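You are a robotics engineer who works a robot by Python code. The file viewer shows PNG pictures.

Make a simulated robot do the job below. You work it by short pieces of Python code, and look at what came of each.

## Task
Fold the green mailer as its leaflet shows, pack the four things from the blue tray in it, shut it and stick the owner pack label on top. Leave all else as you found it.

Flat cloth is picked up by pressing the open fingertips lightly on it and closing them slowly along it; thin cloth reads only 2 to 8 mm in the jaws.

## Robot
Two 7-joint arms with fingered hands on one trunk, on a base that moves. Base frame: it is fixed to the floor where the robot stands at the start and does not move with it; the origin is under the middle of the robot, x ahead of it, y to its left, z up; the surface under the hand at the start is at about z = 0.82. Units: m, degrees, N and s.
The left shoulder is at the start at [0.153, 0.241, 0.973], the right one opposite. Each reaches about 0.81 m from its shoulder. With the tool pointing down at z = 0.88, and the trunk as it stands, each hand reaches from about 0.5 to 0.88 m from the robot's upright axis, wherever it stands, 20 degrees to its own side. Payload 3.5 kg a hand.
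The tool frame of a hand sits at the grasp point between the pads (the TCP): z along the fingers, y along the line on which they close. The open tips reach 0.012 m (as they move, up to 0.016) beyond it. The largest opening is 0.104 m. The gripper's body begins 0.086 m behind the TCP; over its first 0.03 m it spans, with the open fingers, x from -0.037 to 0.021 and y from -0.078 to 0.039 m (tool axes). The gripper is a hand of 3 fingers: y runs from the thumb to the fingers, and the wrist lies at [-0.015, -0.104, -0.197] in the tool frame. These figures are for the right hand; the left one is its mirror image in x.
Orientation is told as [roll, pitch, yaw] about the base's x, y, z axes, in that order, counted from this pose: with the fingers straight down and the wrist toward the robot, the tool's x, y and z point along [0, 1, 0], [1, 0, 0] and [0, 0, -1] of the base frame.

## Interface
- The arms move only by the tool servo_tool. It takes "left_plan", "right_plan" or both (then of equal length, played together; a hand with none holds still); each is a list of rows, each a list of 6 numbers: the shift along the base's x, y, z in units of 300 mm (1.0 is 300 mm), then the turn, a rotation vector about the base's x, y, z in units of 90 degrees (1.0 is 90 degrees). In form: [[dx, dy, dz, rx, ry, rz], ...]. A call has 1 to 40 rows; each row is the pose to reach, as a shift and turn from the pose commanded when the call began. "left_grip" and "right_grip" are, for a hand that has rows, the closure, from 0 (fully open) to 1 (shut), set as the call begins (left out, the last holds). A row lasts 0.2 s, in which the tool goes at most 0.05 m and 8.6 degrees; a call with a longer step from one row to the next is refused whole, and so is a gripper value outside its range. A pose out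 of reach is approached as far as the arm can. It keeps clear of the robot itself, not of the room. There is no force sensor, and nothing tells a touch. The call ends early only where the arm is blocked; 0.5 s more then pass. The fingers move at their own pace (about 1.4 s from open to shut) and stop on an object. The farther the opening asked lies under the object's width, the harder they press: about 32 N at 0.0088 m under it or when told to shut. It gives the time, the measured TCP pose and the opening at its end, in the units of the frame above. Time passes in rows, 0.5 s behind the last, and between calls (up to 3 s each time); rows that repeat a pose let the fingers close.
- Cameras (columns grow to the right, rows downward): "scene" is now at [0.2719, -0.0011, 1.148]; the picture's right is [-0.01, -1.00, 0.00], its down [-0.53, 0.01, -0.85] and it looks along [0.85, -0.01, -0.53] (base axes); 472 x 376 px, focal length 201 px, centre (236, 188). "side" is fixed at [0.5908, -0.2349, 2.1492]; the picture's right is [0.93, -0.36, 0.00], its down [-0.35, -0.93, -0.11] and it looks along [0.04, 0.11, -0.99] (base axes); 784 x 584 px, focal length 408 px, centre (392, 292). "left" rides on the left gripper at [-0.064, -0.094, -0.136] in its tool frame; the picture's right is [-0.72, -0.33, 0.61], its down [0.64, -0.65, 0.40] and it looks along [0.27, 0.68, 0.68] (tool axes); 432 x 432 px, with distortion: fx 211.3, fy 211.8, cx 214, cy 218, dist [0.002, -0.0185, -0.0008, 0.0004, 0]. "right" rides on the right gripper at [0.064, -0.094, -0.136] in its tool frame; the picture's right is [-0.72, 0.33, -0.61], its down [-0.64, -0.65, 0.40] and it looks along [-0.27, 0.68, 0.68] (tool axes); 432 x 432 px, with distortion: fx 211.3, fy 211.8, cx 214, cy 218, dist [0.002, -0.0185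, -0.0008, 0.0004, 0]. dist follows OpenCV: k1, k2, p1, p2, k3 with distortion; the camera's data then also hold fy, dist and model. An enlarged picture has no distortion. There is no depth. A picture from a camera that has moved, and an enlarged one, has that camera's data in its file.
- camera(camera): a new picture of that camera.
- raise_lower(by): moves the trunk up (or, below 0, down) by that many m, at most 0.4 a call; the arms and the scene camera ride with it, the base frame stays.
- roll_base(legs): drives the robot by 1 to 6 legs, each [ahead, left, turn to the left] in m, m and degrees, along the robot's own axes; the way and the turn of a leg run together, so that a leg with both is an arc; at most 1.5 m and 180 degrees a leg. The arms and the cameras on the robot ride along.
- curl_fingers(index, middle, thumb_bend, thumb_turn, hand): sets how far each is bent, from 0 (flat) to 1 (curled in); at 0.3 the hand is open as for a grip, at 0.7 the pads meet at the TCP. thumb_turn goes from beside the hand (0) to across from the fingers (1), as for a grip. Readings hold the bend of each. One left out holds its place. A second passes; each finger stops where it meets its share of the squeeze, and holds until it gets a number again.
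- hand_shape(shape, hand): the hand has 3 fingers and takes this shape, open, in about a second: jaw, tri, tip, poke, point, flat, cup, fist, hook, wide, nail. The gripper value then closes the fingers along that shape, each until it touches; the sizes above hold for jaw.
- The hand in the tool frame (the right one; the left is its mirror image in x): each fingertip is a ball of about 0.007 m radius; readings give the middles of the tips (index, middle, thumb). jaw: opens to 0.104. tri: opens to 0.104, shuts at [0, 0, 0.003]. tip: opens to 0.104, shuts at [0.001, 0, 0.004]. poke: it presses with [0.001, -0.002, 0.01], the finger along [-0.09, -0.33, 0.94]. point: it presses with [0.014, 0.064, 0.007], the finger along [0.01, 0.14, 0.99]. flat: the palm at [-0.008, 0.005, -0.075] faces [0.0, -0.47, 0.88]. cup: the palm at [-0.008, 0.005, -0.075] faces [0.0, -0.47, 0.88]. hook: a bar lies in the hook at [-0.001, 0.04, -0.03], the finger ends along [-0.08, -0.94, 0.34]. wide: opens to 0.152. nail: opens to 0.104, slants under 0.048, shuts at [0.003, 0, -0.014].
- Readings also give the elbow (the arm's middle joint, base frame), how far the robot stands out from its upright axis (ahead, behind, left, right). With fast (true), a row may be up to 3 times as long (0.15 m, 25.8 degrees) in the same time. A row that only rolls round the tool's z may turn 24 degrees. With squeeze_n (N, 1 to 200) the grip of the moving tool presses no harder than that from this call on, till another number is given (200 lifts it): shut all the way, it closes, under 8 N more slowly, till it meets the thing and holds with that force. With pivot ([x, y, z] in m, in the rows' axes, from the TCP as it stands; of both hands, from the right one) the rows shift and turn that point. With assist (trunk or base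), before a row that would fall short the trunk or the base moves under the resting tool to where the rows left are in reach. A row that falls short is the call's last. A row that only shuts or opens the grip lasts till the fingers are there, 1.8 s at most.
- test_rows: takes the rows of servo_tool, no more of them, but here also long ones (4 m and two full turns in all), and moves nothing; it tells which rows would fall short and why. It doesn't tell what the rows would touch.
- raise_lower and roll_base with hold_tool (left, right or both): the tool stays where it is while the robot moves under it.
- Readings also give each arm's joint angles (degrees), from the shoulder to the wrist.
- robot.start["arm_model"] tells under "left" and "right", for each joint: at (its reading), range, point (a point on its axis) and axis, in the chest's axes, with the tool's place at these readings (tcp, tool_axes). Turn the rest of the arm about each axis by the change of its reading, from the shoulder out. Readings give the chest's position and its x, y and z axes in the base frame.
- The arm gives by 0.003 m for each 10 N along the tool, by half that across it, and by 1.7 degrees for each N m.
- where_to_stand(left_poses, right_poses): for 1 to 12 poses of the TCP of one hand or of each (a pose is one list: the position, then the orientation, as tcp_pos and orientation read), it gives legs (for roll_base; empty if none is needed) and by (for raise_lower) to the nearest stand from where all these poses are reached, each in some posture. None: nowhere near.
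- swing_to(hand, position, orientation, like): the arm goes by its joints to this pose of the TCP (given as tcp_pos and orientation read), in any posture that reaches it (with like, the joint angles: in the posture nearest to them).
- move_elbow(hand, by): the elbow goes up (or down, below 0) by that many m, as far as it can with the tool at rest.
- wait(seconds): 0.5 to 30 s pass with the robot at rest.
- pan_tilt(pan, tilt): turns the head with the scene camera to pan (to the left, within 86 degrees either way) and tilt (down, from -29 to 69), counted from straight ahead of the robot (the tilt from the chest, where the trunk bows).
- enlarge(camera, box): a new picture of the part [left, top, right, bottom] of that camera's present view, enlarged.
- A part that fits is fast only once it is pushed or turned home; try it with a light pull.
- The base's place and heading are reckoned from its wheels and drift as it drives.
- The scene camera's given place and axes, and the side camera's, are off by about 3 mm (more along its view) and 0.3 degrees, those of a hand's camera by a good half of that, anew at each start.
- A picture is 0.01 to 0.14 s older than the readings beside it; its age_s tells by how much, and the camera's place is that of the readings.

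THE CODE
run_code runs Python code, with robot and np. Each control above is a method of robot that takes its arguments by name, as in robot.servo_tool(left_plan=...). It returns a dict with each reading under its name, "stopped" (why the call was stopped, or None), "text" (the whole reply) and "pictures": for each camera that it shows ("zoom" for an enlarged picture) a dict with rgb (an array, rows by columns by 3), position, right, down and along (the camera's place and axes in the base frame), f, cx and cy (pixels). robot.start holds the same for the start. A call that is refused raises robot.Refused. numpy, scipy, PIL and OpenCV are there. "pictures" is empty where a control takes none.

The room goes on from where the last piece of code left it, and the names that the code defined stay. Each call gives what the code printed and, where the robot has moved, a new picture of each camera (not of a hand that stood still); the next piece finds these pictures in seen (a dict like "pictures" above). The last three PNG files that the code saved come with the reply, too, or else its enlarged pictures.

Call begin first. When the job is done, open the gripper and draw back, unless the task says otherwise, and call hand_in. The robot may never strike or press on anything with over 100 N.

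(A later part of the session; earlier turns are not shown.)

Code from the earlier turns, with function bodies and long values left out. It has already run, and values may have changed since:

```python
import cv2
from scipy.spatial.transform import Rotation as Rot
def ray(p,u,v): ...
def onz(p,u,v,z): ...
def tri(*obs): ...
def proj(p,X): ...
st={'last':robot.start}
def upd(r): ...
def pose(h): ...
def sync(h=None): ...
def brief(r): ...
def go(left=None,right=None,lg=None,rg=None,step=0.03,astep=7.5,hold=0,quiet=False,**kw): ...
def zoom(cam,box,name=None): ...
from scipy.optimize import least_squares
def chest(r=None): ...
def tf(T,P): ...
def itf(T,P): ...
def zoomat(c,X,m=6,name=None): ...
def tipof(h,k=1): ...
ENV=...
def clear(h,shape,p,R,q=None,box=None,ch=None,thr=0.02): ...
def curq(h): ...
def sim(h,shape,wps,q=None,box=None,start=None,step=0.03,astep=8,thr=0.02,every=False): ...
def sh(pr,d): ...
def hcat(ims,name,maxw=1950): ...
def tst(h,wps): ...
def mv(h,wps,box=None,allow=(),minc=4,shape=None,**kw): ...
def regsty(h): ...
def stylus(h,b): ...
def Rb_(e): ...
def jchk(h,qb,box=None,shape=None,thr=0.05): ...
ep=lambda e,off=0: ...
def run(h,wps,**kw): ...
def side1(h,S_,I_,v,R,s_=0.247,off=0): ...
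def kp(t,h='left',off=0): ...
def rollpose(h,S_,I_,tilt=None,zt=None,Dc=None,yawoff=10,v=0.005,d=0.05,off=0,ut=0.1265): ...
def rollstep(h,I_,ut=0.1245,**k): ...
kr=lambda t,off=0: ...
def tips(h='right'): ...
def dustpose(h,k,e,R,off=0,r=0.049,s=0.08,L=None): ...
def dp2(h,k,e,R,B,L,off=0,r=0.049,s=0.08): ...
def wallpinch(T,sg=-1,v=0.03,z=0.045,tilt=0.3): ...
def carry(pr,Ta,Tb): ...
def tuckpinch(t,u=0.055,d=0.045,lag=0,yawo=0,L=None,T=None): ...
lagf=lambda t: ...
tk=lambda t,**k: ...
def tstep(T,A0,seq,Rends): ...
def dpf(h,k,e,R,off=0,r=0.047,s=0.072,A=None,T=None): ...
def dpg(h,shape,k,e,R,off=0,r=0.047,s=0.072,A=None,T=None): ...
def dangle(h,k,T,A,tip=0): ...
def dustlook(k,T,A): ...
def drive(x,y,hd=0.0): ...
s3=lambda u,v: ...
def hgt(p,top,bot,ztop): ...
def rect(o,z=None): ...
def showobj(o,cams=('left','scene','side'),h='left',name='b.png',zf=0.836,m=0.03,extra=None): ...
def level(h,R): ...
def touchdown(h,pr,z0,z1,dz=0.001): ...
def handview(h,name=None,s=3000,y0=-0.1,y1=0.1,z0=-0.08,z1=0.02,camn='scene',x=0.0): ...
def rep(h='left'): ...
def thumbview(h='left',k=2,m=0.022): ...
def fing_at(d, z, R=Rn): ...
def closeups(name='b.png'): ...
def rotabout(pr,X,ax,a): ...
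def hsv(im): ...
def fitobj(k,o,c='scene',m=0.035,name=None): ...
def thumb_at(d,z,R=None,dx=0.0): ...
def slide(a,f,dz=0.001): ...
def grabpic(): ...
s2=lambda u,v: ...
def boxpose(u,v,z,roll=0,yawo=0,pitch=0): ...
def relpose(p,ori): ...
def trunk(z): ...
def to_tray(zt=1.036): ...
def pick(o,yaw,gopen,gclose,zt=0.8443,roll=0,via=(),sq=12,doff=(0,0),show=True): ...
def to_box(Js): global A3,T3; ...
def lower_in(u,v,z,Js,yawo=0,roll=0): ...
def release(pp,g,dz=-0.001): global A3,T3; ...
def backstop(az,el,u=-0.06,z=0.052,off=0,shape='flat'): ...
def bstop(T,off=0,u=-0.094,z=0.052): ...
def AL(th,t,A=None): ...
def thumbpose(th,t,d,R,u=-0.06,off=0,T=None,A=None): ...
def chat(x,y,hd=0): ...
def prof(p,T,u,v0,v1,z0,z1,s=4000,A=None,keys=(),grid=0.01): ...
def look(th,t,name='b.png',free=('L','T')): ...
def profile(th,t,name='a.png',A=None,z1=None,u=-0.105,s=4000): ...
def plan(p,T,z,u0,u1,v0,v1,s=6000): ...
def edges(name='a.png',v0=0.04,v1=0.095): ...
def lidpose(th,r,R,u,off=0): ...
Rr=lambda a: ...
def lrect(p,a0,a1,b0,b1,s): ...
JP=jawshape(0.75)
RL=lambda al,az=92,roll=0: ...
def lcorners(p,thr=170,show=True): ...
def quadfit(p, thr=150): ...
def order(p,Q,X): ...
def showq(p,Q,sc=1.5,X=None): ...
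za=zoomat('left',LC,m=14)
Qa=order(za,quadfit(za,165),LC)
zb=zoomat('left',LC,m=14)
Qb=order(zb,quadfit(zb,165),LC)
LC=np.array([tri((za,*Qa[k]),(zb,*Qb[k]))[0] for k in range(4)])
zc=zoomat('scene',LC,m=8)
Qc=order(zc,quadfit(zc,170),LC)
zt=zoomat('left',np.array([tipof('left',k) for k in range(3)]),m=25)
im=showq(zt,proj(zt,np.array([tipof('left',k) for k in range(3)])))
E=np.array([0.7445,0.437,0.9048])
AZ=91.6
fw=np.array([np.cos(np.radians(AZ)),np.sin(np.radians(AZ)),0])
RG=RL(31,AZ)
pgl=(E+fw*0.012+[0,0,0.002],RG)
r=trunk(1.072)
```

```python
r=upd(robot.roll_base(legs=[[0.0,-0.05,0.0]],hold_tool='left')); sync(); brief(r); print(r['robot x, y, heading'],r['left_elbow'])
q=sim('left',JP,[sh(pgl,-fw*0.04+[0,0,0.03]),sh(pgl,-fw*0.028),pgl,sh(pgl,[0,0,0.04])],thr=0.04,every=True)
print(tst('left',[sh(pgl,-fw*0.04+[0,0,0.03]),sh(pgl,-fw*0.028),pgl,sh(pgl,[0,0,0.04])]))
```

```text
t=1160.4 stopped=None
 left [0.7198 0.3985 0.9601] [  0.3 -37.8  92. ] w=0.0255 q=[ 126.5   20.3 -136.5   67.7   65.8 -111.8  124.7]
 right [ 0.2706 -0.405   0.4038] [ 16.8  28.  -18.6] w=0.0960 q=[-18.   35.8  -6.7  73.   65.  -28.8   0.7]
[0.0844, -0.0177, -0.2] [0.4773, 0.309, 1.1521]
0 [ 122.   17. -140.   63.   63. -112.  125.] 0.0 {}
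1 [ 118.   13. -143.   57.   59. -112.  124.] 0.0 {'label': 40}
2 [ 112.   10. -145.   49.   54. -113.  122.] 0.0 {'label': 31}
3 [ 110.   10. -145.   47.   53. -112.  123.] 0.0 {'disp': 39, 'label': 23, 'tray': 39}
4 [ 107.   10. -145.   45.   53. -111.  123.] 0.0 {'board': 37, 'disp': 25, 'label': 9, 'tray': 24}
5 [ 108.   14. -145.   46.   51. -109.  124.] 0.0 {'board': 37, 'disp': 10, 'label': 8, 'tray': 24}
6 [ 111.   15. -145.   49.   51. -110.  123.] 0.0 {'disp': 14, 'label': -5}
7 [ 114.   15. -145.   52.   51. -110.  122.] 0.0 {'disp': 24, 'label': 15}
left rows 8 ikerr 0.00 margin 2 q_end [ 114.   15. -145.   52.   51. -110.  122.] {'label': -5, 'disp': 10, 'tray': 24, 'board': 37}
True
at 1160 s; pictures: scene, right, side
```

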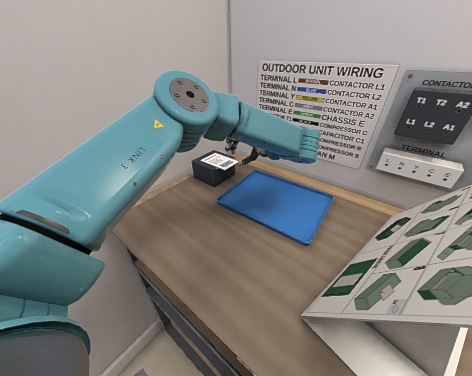

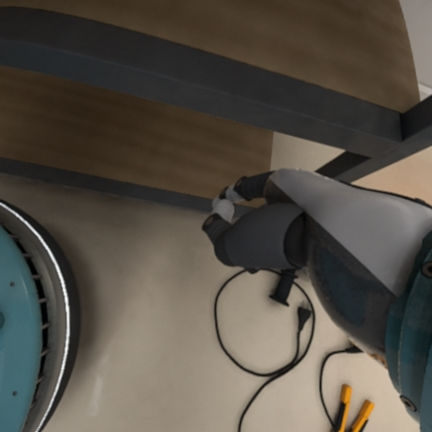

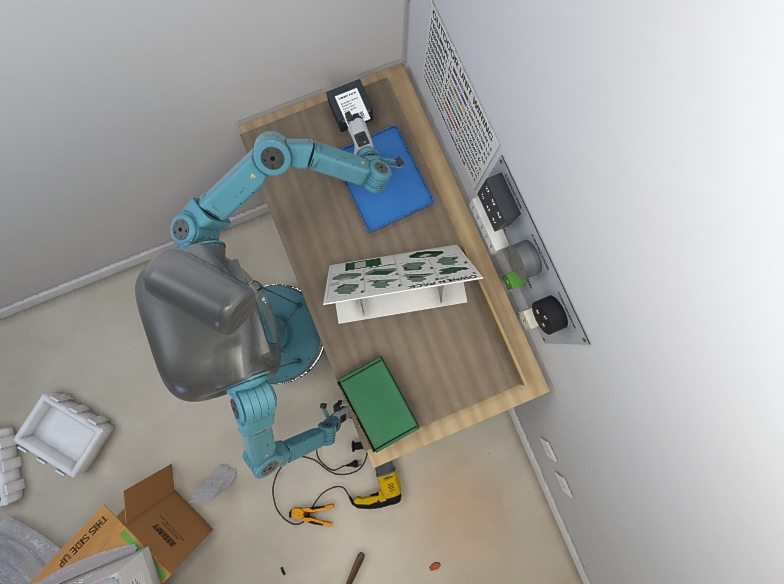

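```python
mv('left',[sh(pgl,-fw*0.04+[0,0,0.03]),sh(pgl,-fw*0.028)],shape=JP,minc=6,hold=2,step=0.02); rep(); print(st['last']['left_joint angles'],st['last']['left_elbow'],clear('left',JP,*pose('left'),curq('left'),thr=0.05))
def pinchview(name='a.png',cams=('scene','left','side'),r=0.035):
    t=(tipof('left',0)+tipof('left',2))/2; ims=[]
    for c in cams:
        p=zoomat(c,np.array([t+[a,b,d] for a in (-r,r) for b in (-r*0.6,r*1.3) for d in (-r*0.6,r*0.6)]),m=0); st['pv'+c]=p
        ims.append(showq(p,proj(p,np.array([tipof('left',k) for k in range(3)])),sc={'scene':1.4,'left':1.4,'side':0.85}[c]))
    hcat(ims,name)
pinchview()
```

```text
left clear {'label': 9} arms 365 reach True
left err [-0.0022 -0.      0.0013] 0.1
w 0.0255 err [-0.0022 -0.      0.0013] tips [[0.7488, 0.4343, 0.922], [0.7311, 0.4345, 0.9236], [0.7425, 0.4129, 0.8882]] [0.6, 0.6, 0.6, 1.0]
[106.5, 13.0, -137.6, 46.9, 45.2, -113.9, 121.7] [0.501, 0.2736, 1.0498] {'board': 37, 'disp': 26, 'label': 10, 'tray': 24}
at 1162 s; pictures: scene, left, side, a.png
```

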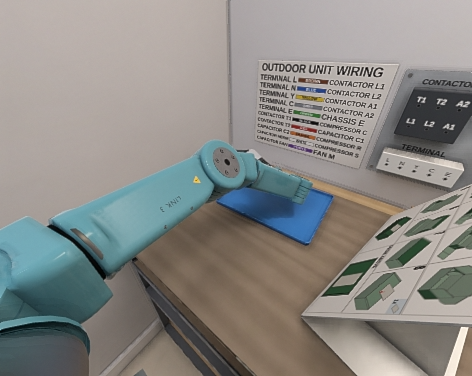

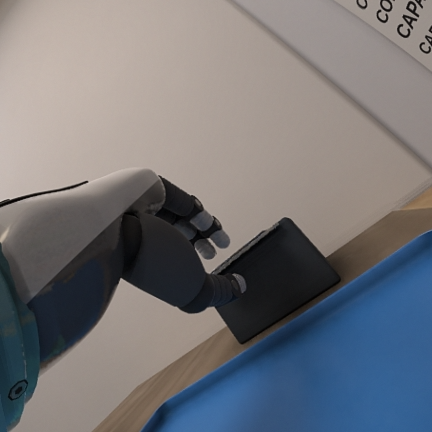

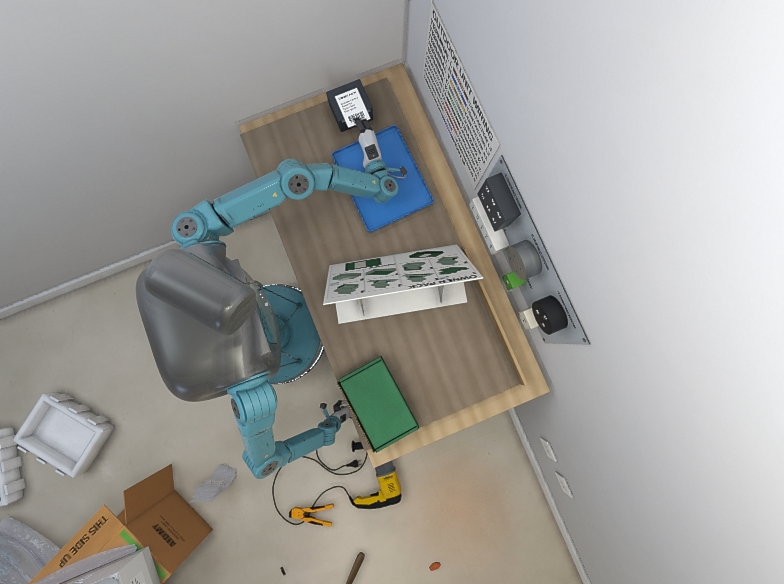

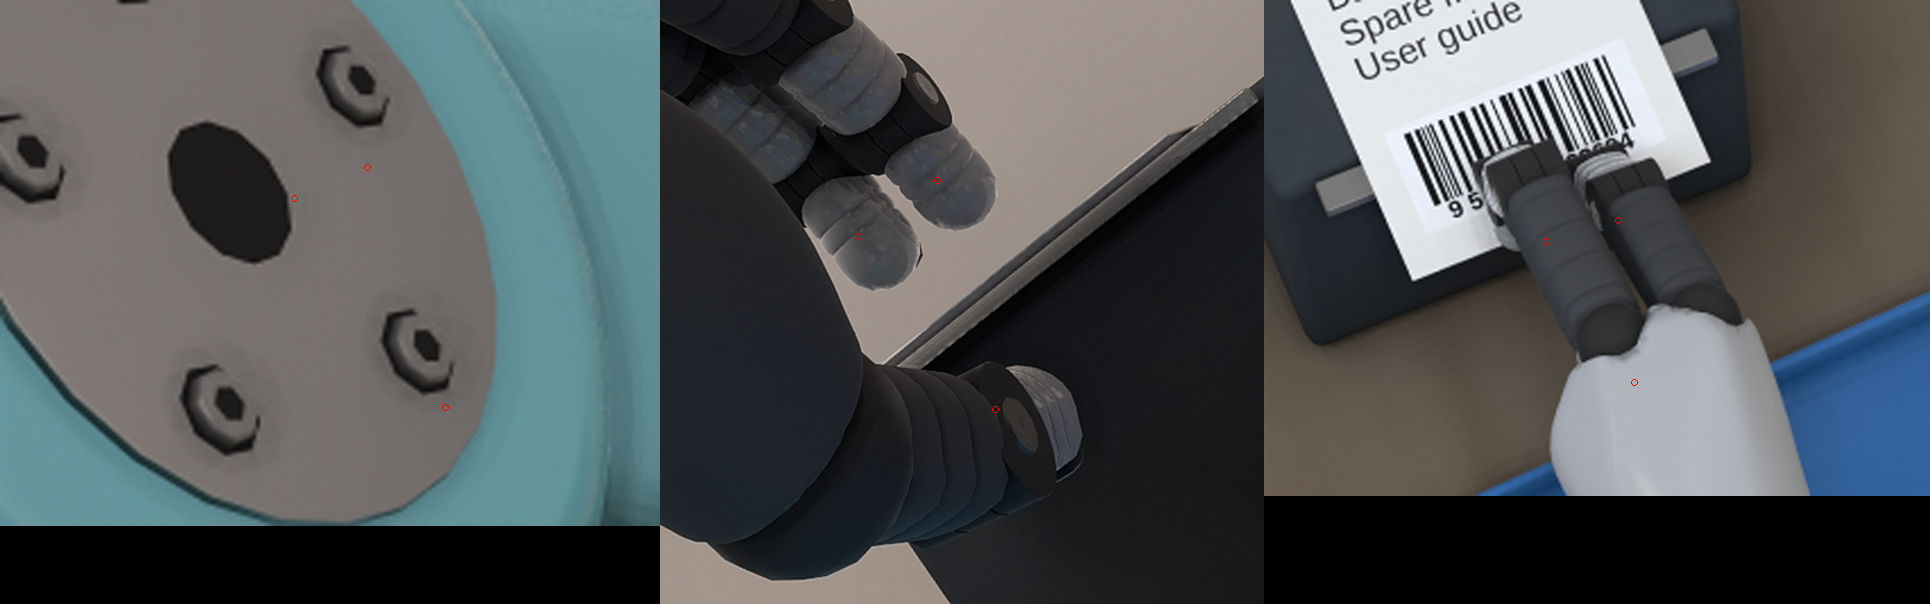

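```python
pgl=sh(pgl,fw*0.002+[0.001,0,-0.0005])
mv('left',[pgl],shape=JP,minc=2,hold=2,step=0.008); rep(); print(st['last']['left_joint angles'],st['last']['left_elbow'])
pinchview(cams=('left','side'))
```

```text
left clear {'disp': 10, 'label': 8} arms 365 reach True
w 0.0255 err [-0.0008  0.0002  0.0004] tips [[0.7504, 0.4645, 0.9206], [0.7327, 0.4647, 0.9222], [0.7441, 0.4431, 0.8868]] [0.6, 0.6, 0.6, 1.0]
[105.1, 16.8, -134.5, 46.2, 40.2, -111.8, 120.2] [0.4983, 0.2906, 1.0467]
at 1163 s; pictures: scene, left, side, a.png
```

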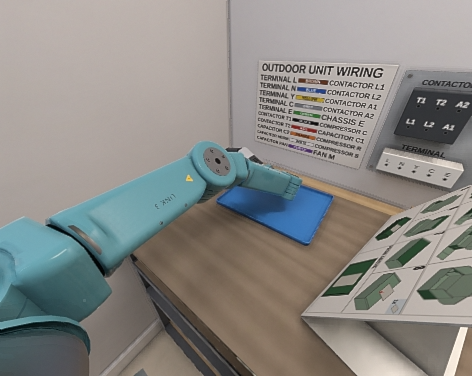

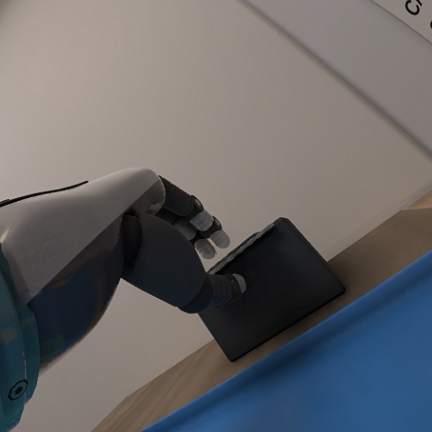

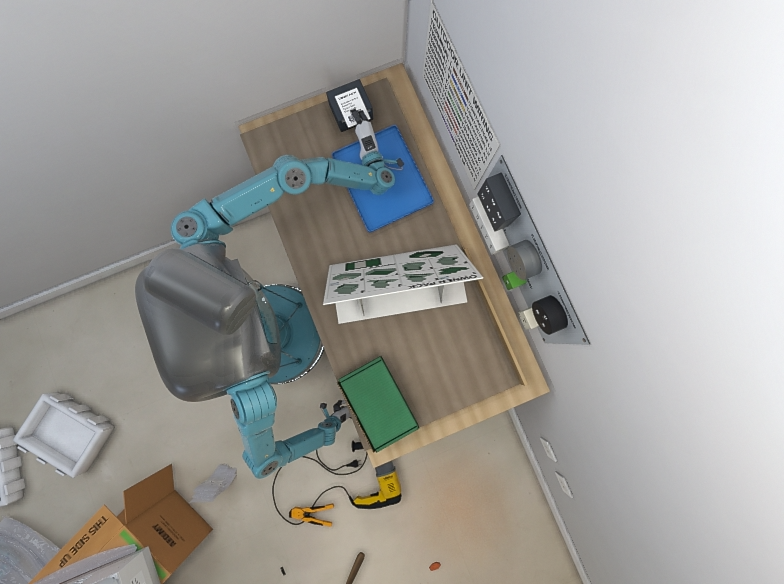

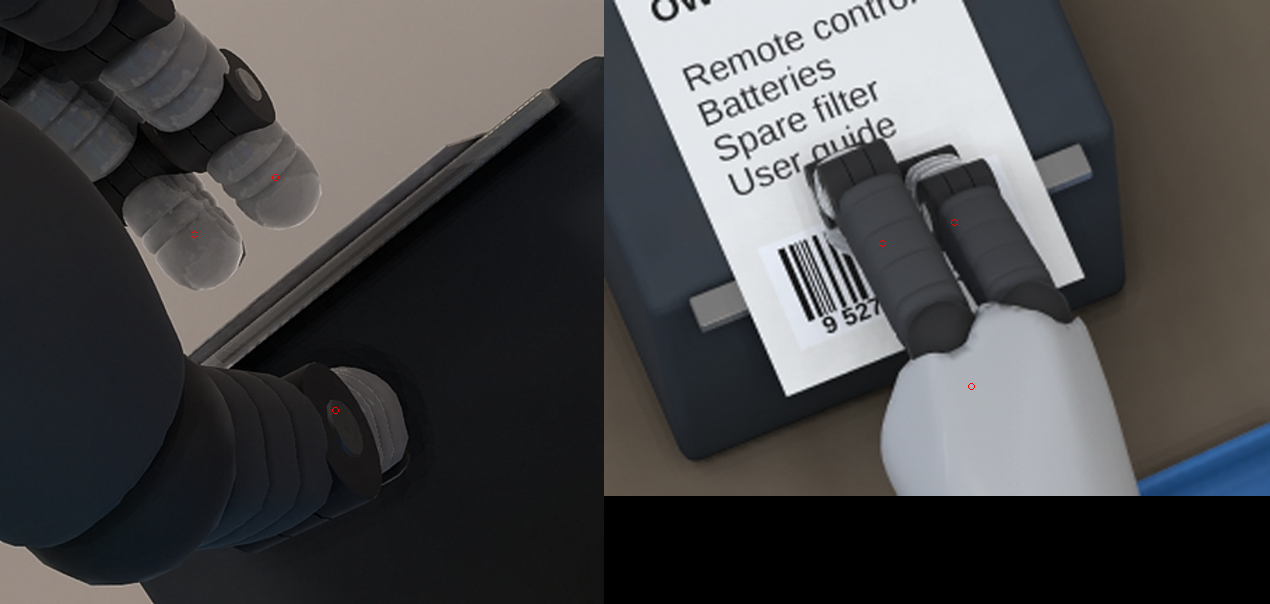

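```python
go(left=[pgl],lg=0.9,hold=3,squeeze_n=8,quiet=True); rep()
pinchview('a.png',cams=('left','side'))
go(left=[pgl],lg=1.0,hold=4,squeeze_n=8,quiet=True); rep()
pinchview('b.png',cams=('left','side'))
```

```text
w 0.0116 err [-0.0008  0.      0.0003] tips [[0.7505, 0.4613, 0.9152], [0.733, 0.4605, 0.9164], [0.7443, 0.4477, 0.8943]] [0.66, 0.66, 0.66, 1.0]
w 0.0034 err [0.0001 0.0002 0.001 ] tips [[0.7501, 0.4594, 0.9122], [0.7344, 0.4586, 0.9132], [0.745, 0.4497, 0.9004]] [0.7, 0.68, 0.72, 1.0]
at 1167 s; pictures: scene, left, side, a.png, b.png
```

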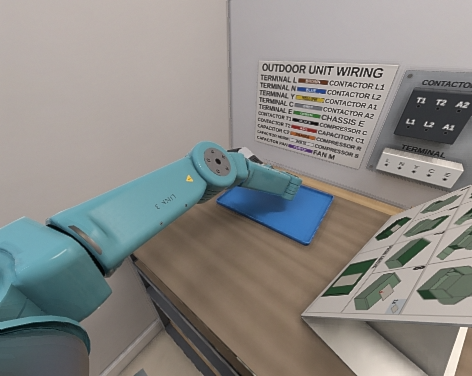

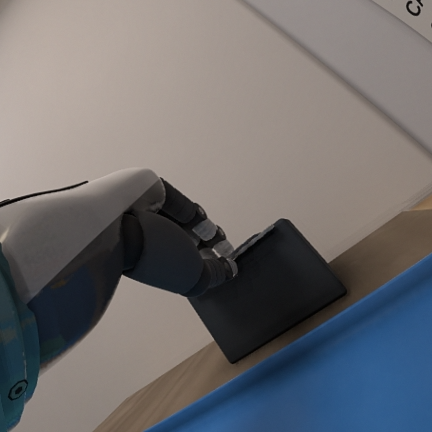

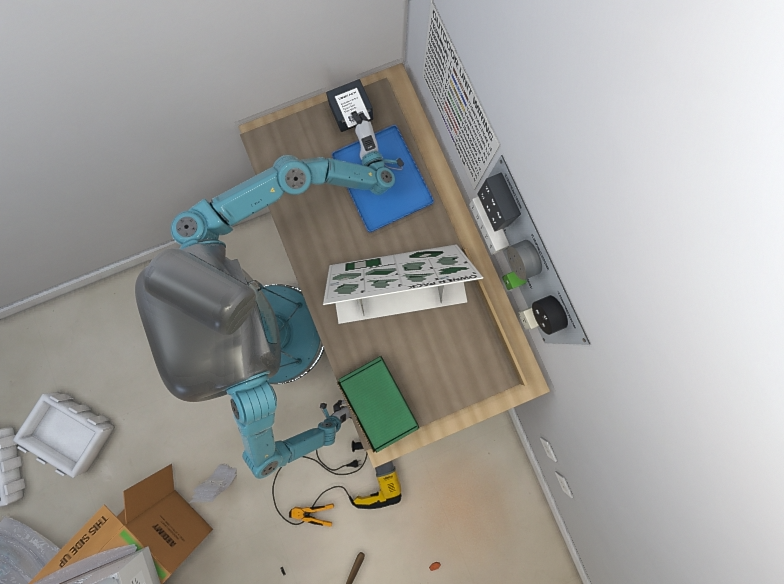

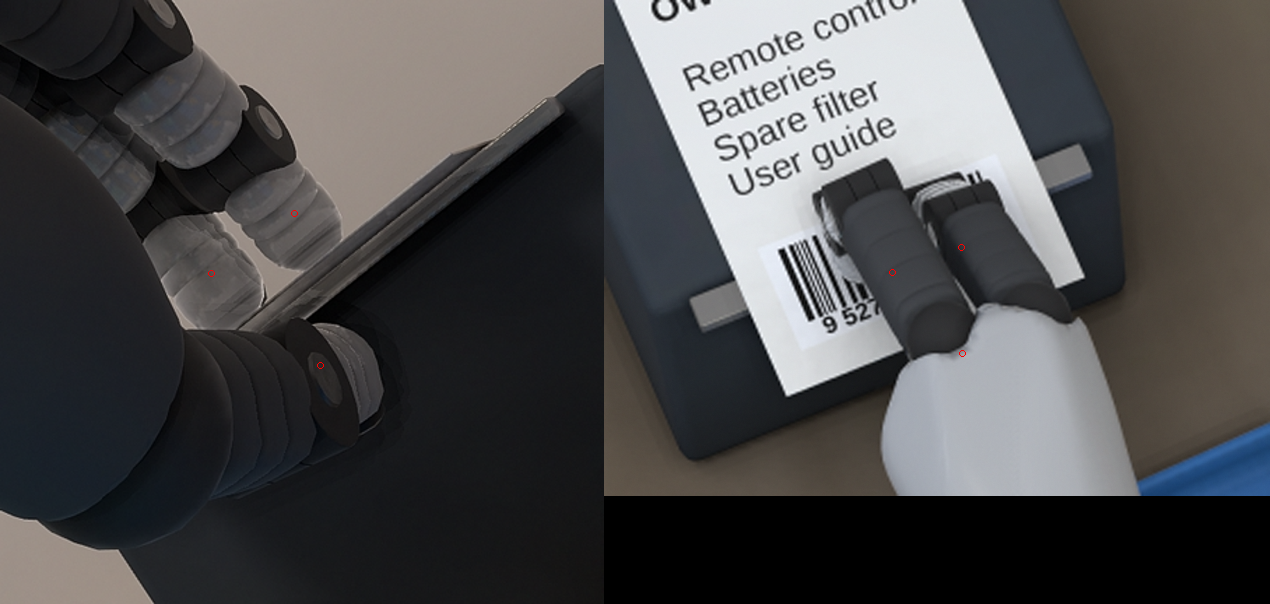

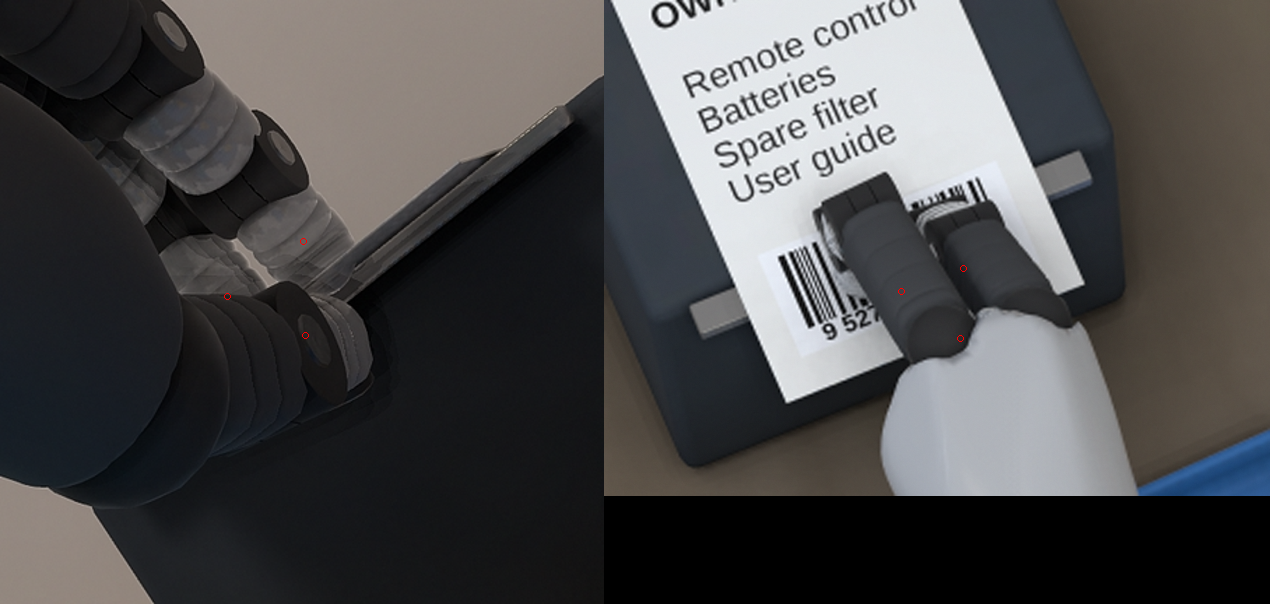

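```python
def labview(name='a.png'):
    a=zoom('left',[150,130,400,380]); b=zoomat('side',np.array([[x,y,z] for x in (0.66,0.82) for y in (0.40,0.60) for z in (0.84,0.96)]),m=0)
    st['la'],st['lb']=a,b
    hcat([showq(a,None,sc=1.5),showq(b,None,sc=1.1)],name)
go(left=[sh(pgl,[0,0,0.015])],step=0.002,hold=1,quiet=True); rep()
labview()
```

```text
w 0.0040 err [-0.0009  0.0005  0.0006] tips [[0.7492, 0.4577, 0.9263], [0.7332, 0.4578, 0.9273], [0.7437, 0.4492, 0.9171]] [0.7, 0.7, 0.72, 1.0]
at 1169 s; pictures: scene, left, side, a.png
```

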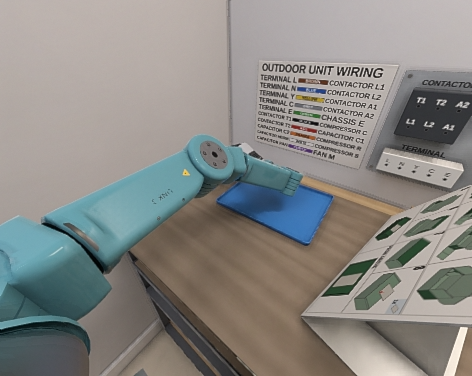

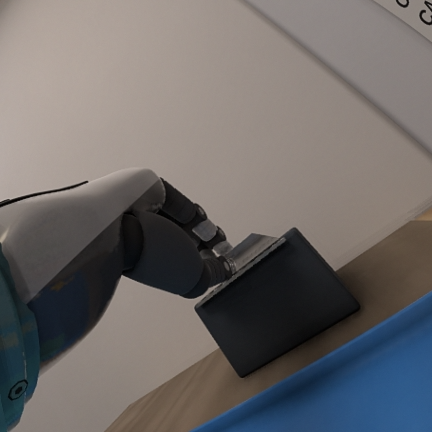

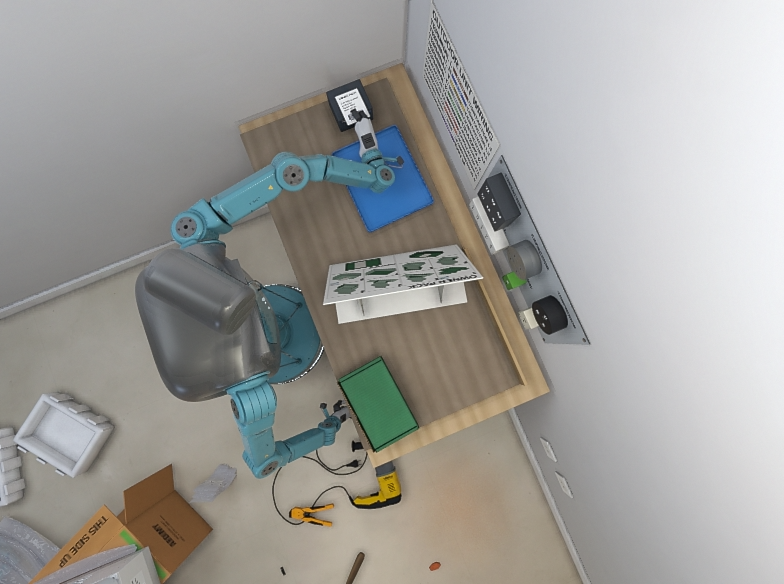

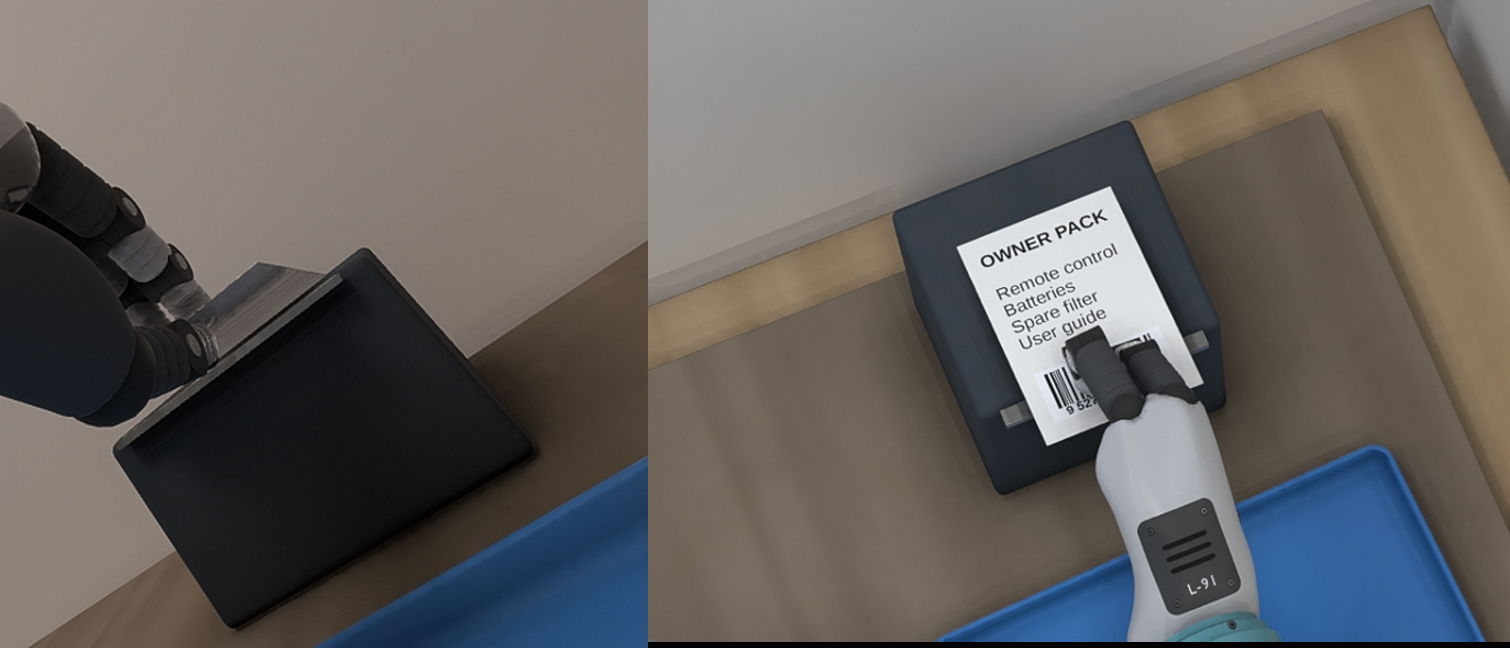

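```python
arc=lambda h:sh(pgl,fw*(0.1-np.sqrt(0.01-h*h))*0.8+[0,0,h])
run('left',[arc(h) for h in (0.025,0.035,0.045)],step=0.003,hold=1); rep()
labview(); print(st['last']['left_fingertips'])
```

```text
w 0.0011 err [ 0.0002 -0.0004 -0.0009] tips [[0.7511, 0.4653, 0.9537], [0.7335, 0.4655, 0.955], [0.745, 0.4586, 0.9452]] [0.71, 0.7, 0.71, 1.0]
[[-0.0062, 0.0059, 0.0035], [0.0114, 0.0074, 0.0034], [0.0001, -0.0047, 0.0022]]
at 1172 s; pictures: scene, left, side, a.png
```

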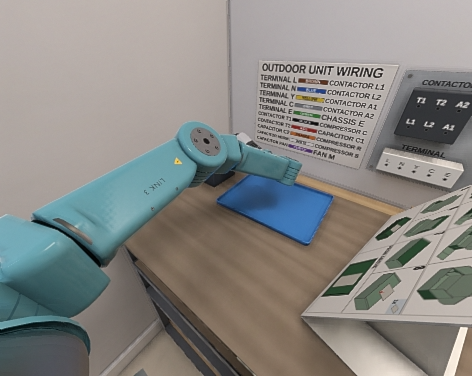

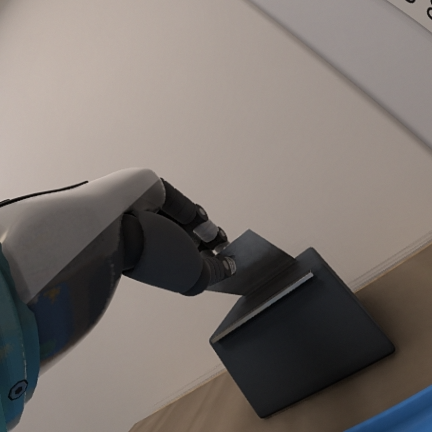

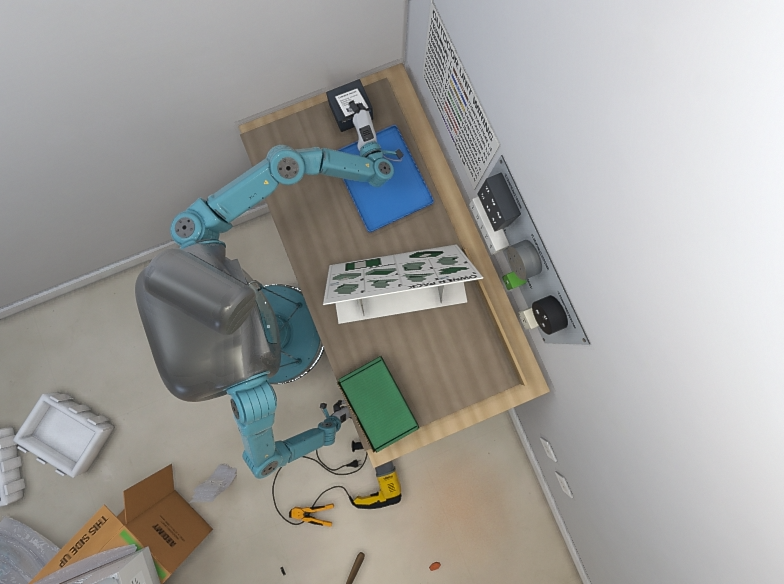

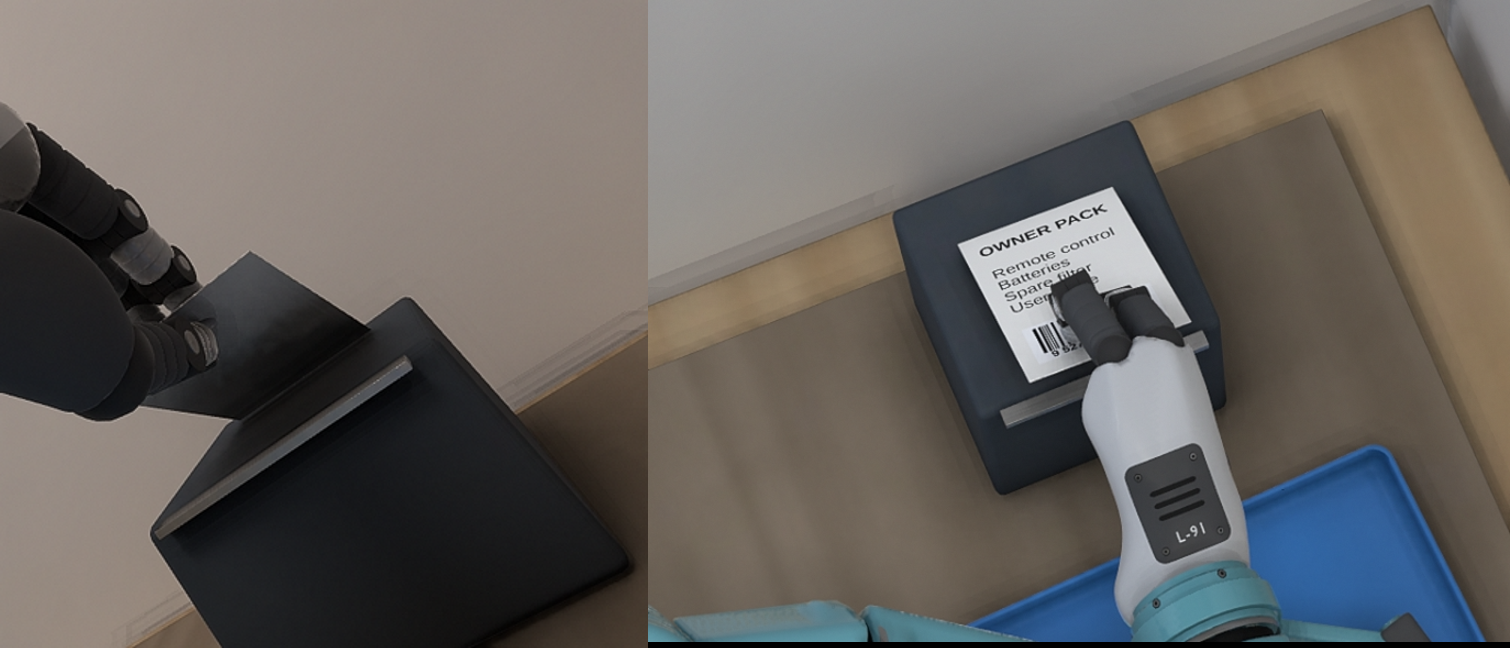

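```python
run('left',[arc(0.055),sh(arc(0.055),[0,0,0.03])],step=0.004,hold=2); rep()
labview(); print(st['last']['left_fingertips'],st['last']['left_joint angles'])
```

```text
w 0.0012 err [0.0009 0.0001 0.0012] tips [[0.7516, 0.4705, 0.9957], [0.734, 0.4707, 0.9971], [0.7456, 0.4639, 0.989]] [0.71, 0.7, 0.71, 1.0]
[[-0.0062, 0.0059, 0.0035], [0.0114, 0.0074, 0.0034], [0.0, -0.0032, 0.0015]] [116.4, 22.0, -133.3, 55.1, 37.5, -114.1, 113.3]
at 1174 s; pictures: scene, left, side, a.png
```

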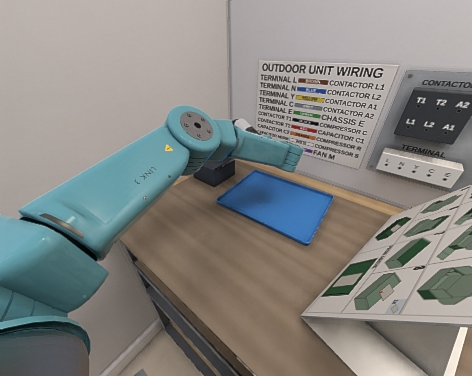

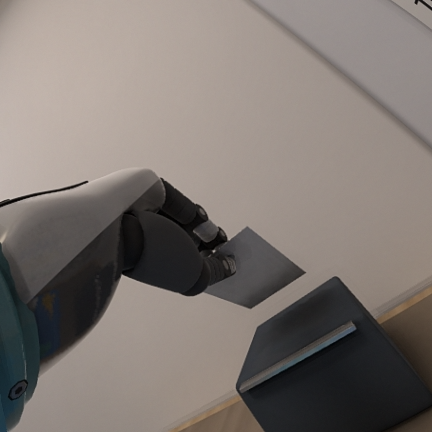

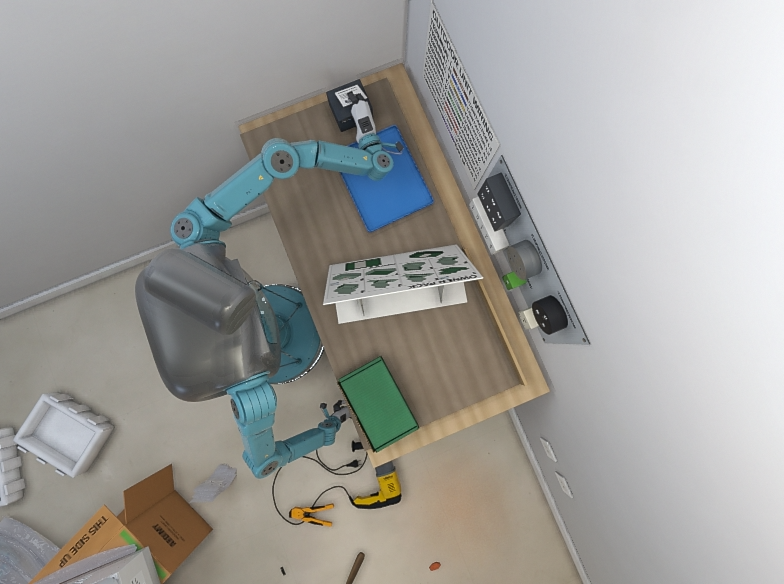

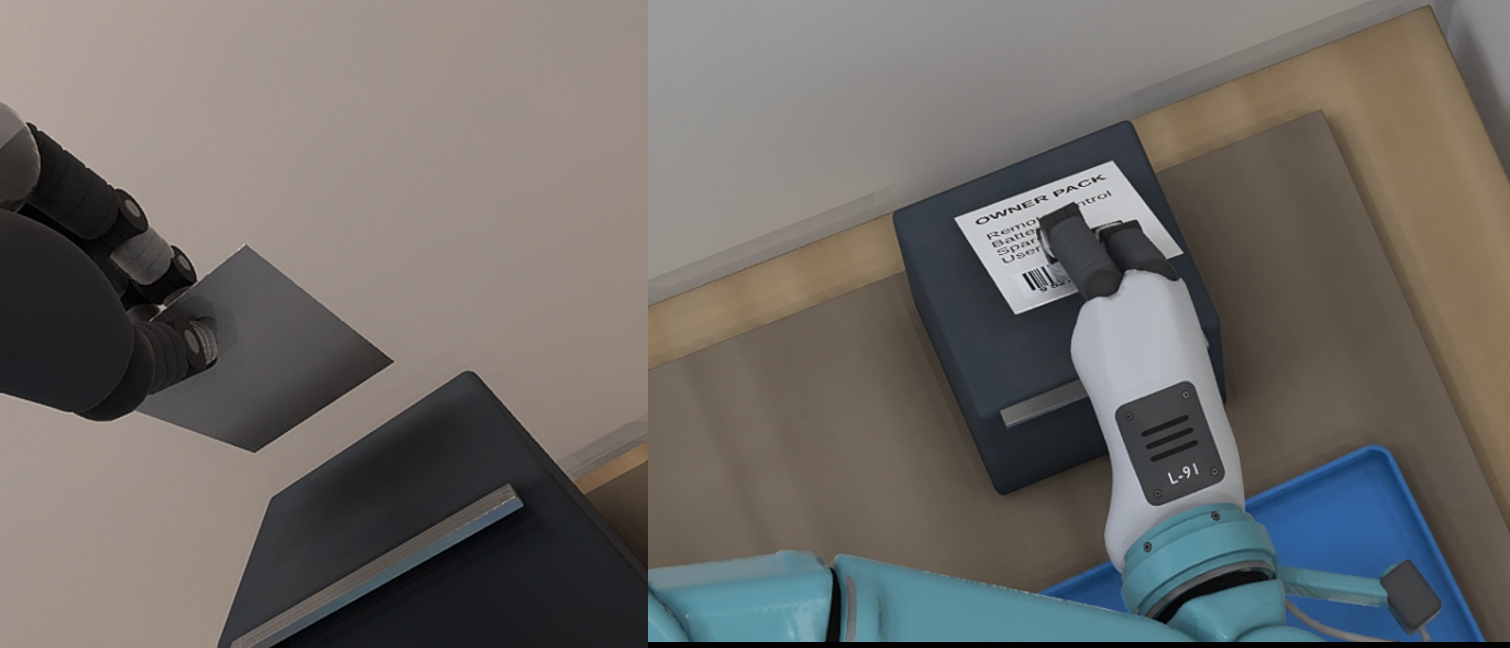

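```python
LW,LH=0.0762,0.1143
LQ=np.array([[-LW/2,LH/2,0],[LW/2,LH/2,0],[LW/2,-LH/2,0],[-LW/2,-LH/2,0]])  # far-left, far-right, near-right, near-left
def fitlabel(obs,T0,w=0.01):
    # obs: list of (picture, corner index, u, v)
    def un(z): return (T0[0]+z[:3]*0.001,Rot.from_rotvec(np.radians(z[3:])).as_matrix()@T0[1])
    def f(z):
        T=un(z); Q=tf(T,LQ); r=[]
        for p,k,u,v in obs:
            o,d=ray(p,u,v); X=Q[k]-o; r+=list((X-d*(X@d))*1000)
        return np.r_[r,z*w]
    s=least_squares(f,np.zeros(6)); print('label fit residual mm',np.abs(s.fun[:-6]).max().round(2)); return un(s.x)
def inhand(T): p,R=pose('left'); return (R.T@(T[0]-p),R.T@T[1])
def fromhand(H,pr=None): p,R=pr or pose('left'); return (p+R@H[0],R@H[1])
H0=(np.array([0,0,0.046]),np.array([[-1.,0,0],[0,0,1],[0,1,0]]))
la=st['la']; px=lambda x,y,s=1.5:((x+0.5)/s-0.5,(y+0.5)/s-0.5)
TLb=fitlabel([(la,2,*px(245,245)),(la,1,*px(394,362)),(la,0,*px(255,451))],fromhand(H0))
HL=inhand(TLb); print(HL[0],HL[1].round(3)); print('corners in tool',tf(HL,LQ).round(4)); print(tf(TLb,LQ).round(4))
print('TCP in label frame',itf(TLb,pose('left')[0]),[itf(TLb,tipof('left',k)).round(4) for k in range(3)])
upd(robot.wait(seconds=4)); a=zoom('left',[150,130,400,380]); Tn=fromhand(HL)
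hcat([showq(a,None,X=tf(Tn,LQ)),showq(zoomat('side',tf(Tn,LQ),m=15),None,sc=1.1,X=tf(Tn,LQ))],'a.png')
```

```text
label fit residual mm 0.0
[ 0.0019 -0.0067  0.0439] [[-0.999 -0.01  -0.034]
 [-0.033 -0.095  0.995]
 [-0.013  0.995  0.095]]
corners in tool [[ 0.0394 -0.0109  0.1013]
 [-0.0368 -0.0134  0.1003]
 [-0.0356 -0.0025 -0.0135]
 [ 0.0405 -0.     -0.0125]]
[[0.7035 0.5443 0.9311]
 [0.7797 0.5445 0.9292]
 [0.7816 0.4526 0.9972]
 [0.7055 0.4524 0.9991]]
TCP in label frame [ 0.0022 -0.0443  0.0026] [array([ 0.0082, -0.0414,  0.009 ]), array([-0.0095, -0.0418,  0.0099]), array([ 0.0023, -0.0425, -0.0005])]
at 1178 s; pictures: scene, side, a.png
```

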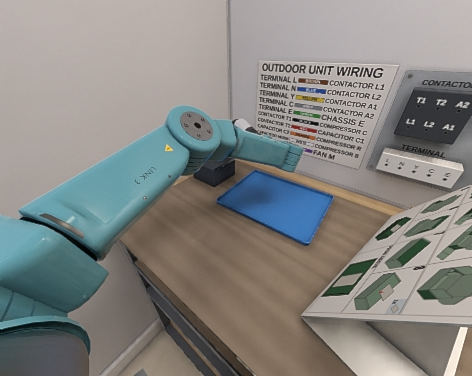

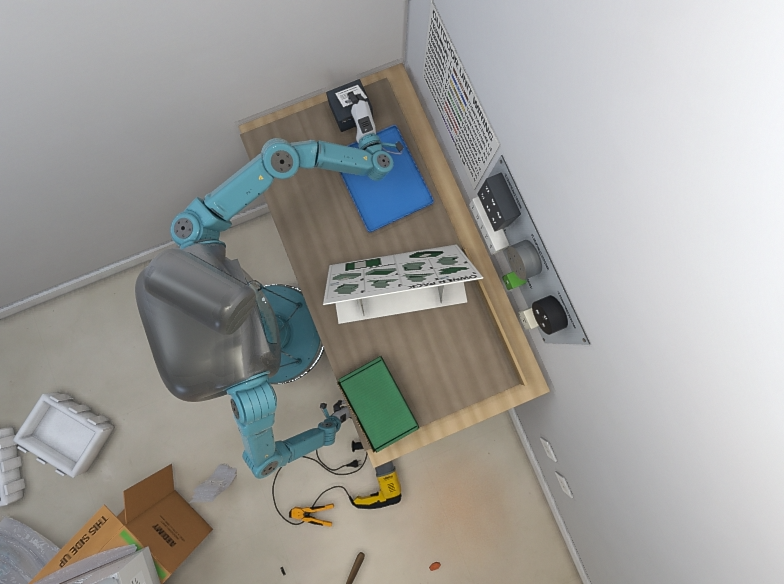

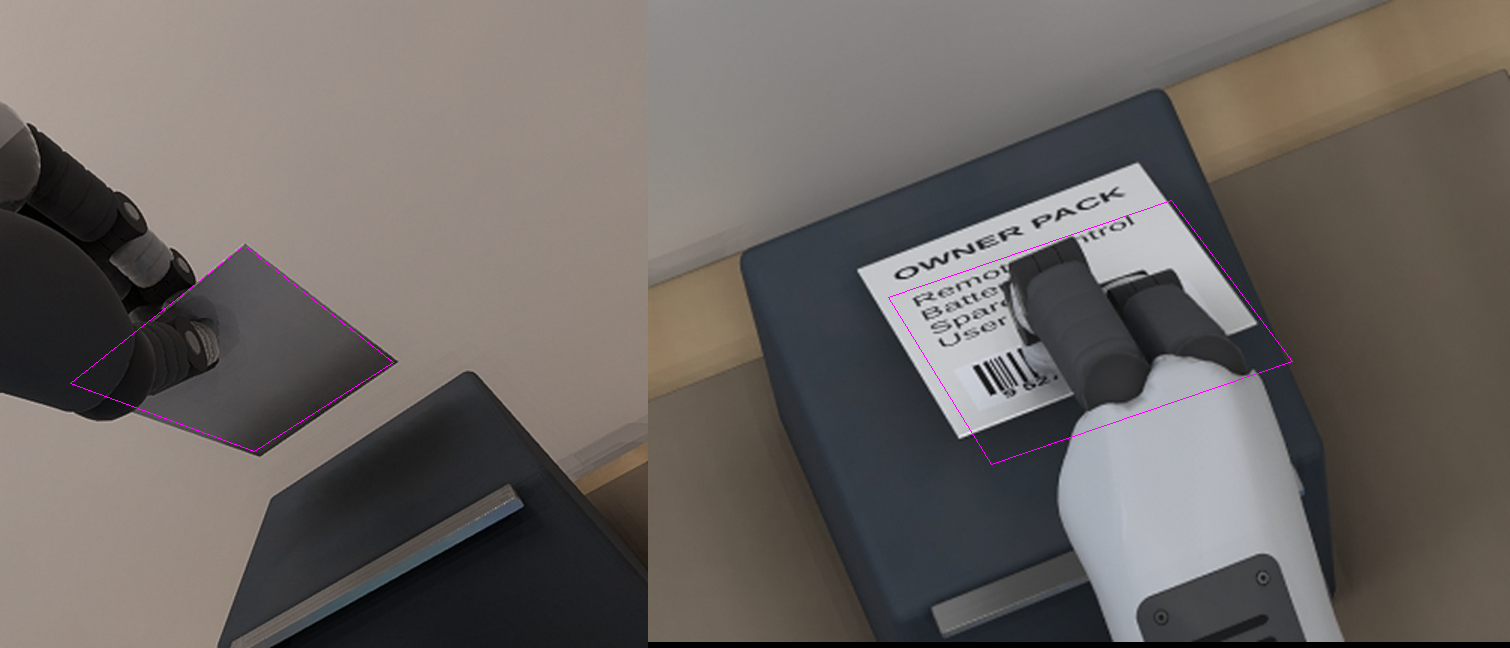

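```python
def labcorners(p,T):
    # corners of the dark underside against the wall, by corner refinement near the prediction
    g=cv2.cvtColor(np.asarray(p['rgb']).astype(np.uint8),cv2.COLOR_RGB2GRAY); m=proj(p,tf(T,LQ))[:3].astype(np.float32).reshape(-1,1,2).copy()
    return cv2.cornerSubPix(g,m,(9,9),(-1,-1),(cv2.TERM_CRITERIA_EPS+cv2.TERM_CRITERIA_MAX_ITER,50,0.01)).reshape(-1,2)
ims=[]
for i in range(3):
    a=zoom('left',[150,130,400,380]); c=labcorners(a,fromhand(HL)); T_=fitlabel([(a,k,*c[k]) for k in range(3)],fromhand(HL)); HL=inhand(T_)
    print(c.round(1).tolist(),'slope in hand %.1f'%np.degrees(np.arcsin(-HL[1][1,1])),'tcp',itf(T_,pose('left')[0]),st['last']['left_fingertips'])
    ims.append(showq(a,c,sc=1.4))
    if i<2: upd(robot.wait(seconds=5))
hcat(ims,'a.png')
```

```text
label fit residual mm 0.0
[[172.60000610351562, 304.3999938964844], [264.70001220703125, 240.60000610351562], [163.0, 161.8000030517578]] slope in hand 5.5 tcp [ 0.0013 -0.0423  0.0052] [[-0.0052, 0.0056, 0.003], [0.0106, 0.0057, 0.0045], [0.0004, -0.0046, 0.0022]]
label fit residual mm 0.0
[[172.60000610351562, 304.3999938964844], [264.70001220703125, 240.60000610351562], [163.0, 161.8000030517578]] slope in hand 5.5 tcp [ 0.0013 -0.0424  0.0052] [[-0.0052, 0.0056, 0.003], [0.0106, 0.0057, 0.0045], [0.0004, -0.0046, 0.0022]]
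label fit residual mm 0.0
[[172.6999969482422, 304.3999938964844], [264.70001220703125, 240.60000610351562], [163.0, 161.8000030517578]] slope in hand 5.5 tcp [ 0.0013 -0.0424  0.0051] [[-0.0052, 0.0056, 0.003], [0.0106, 0.0057, 0.0045], [0.0004, -0.0046, 0.0022]]
at 1188 s; pictures: scene, side, a.png
```

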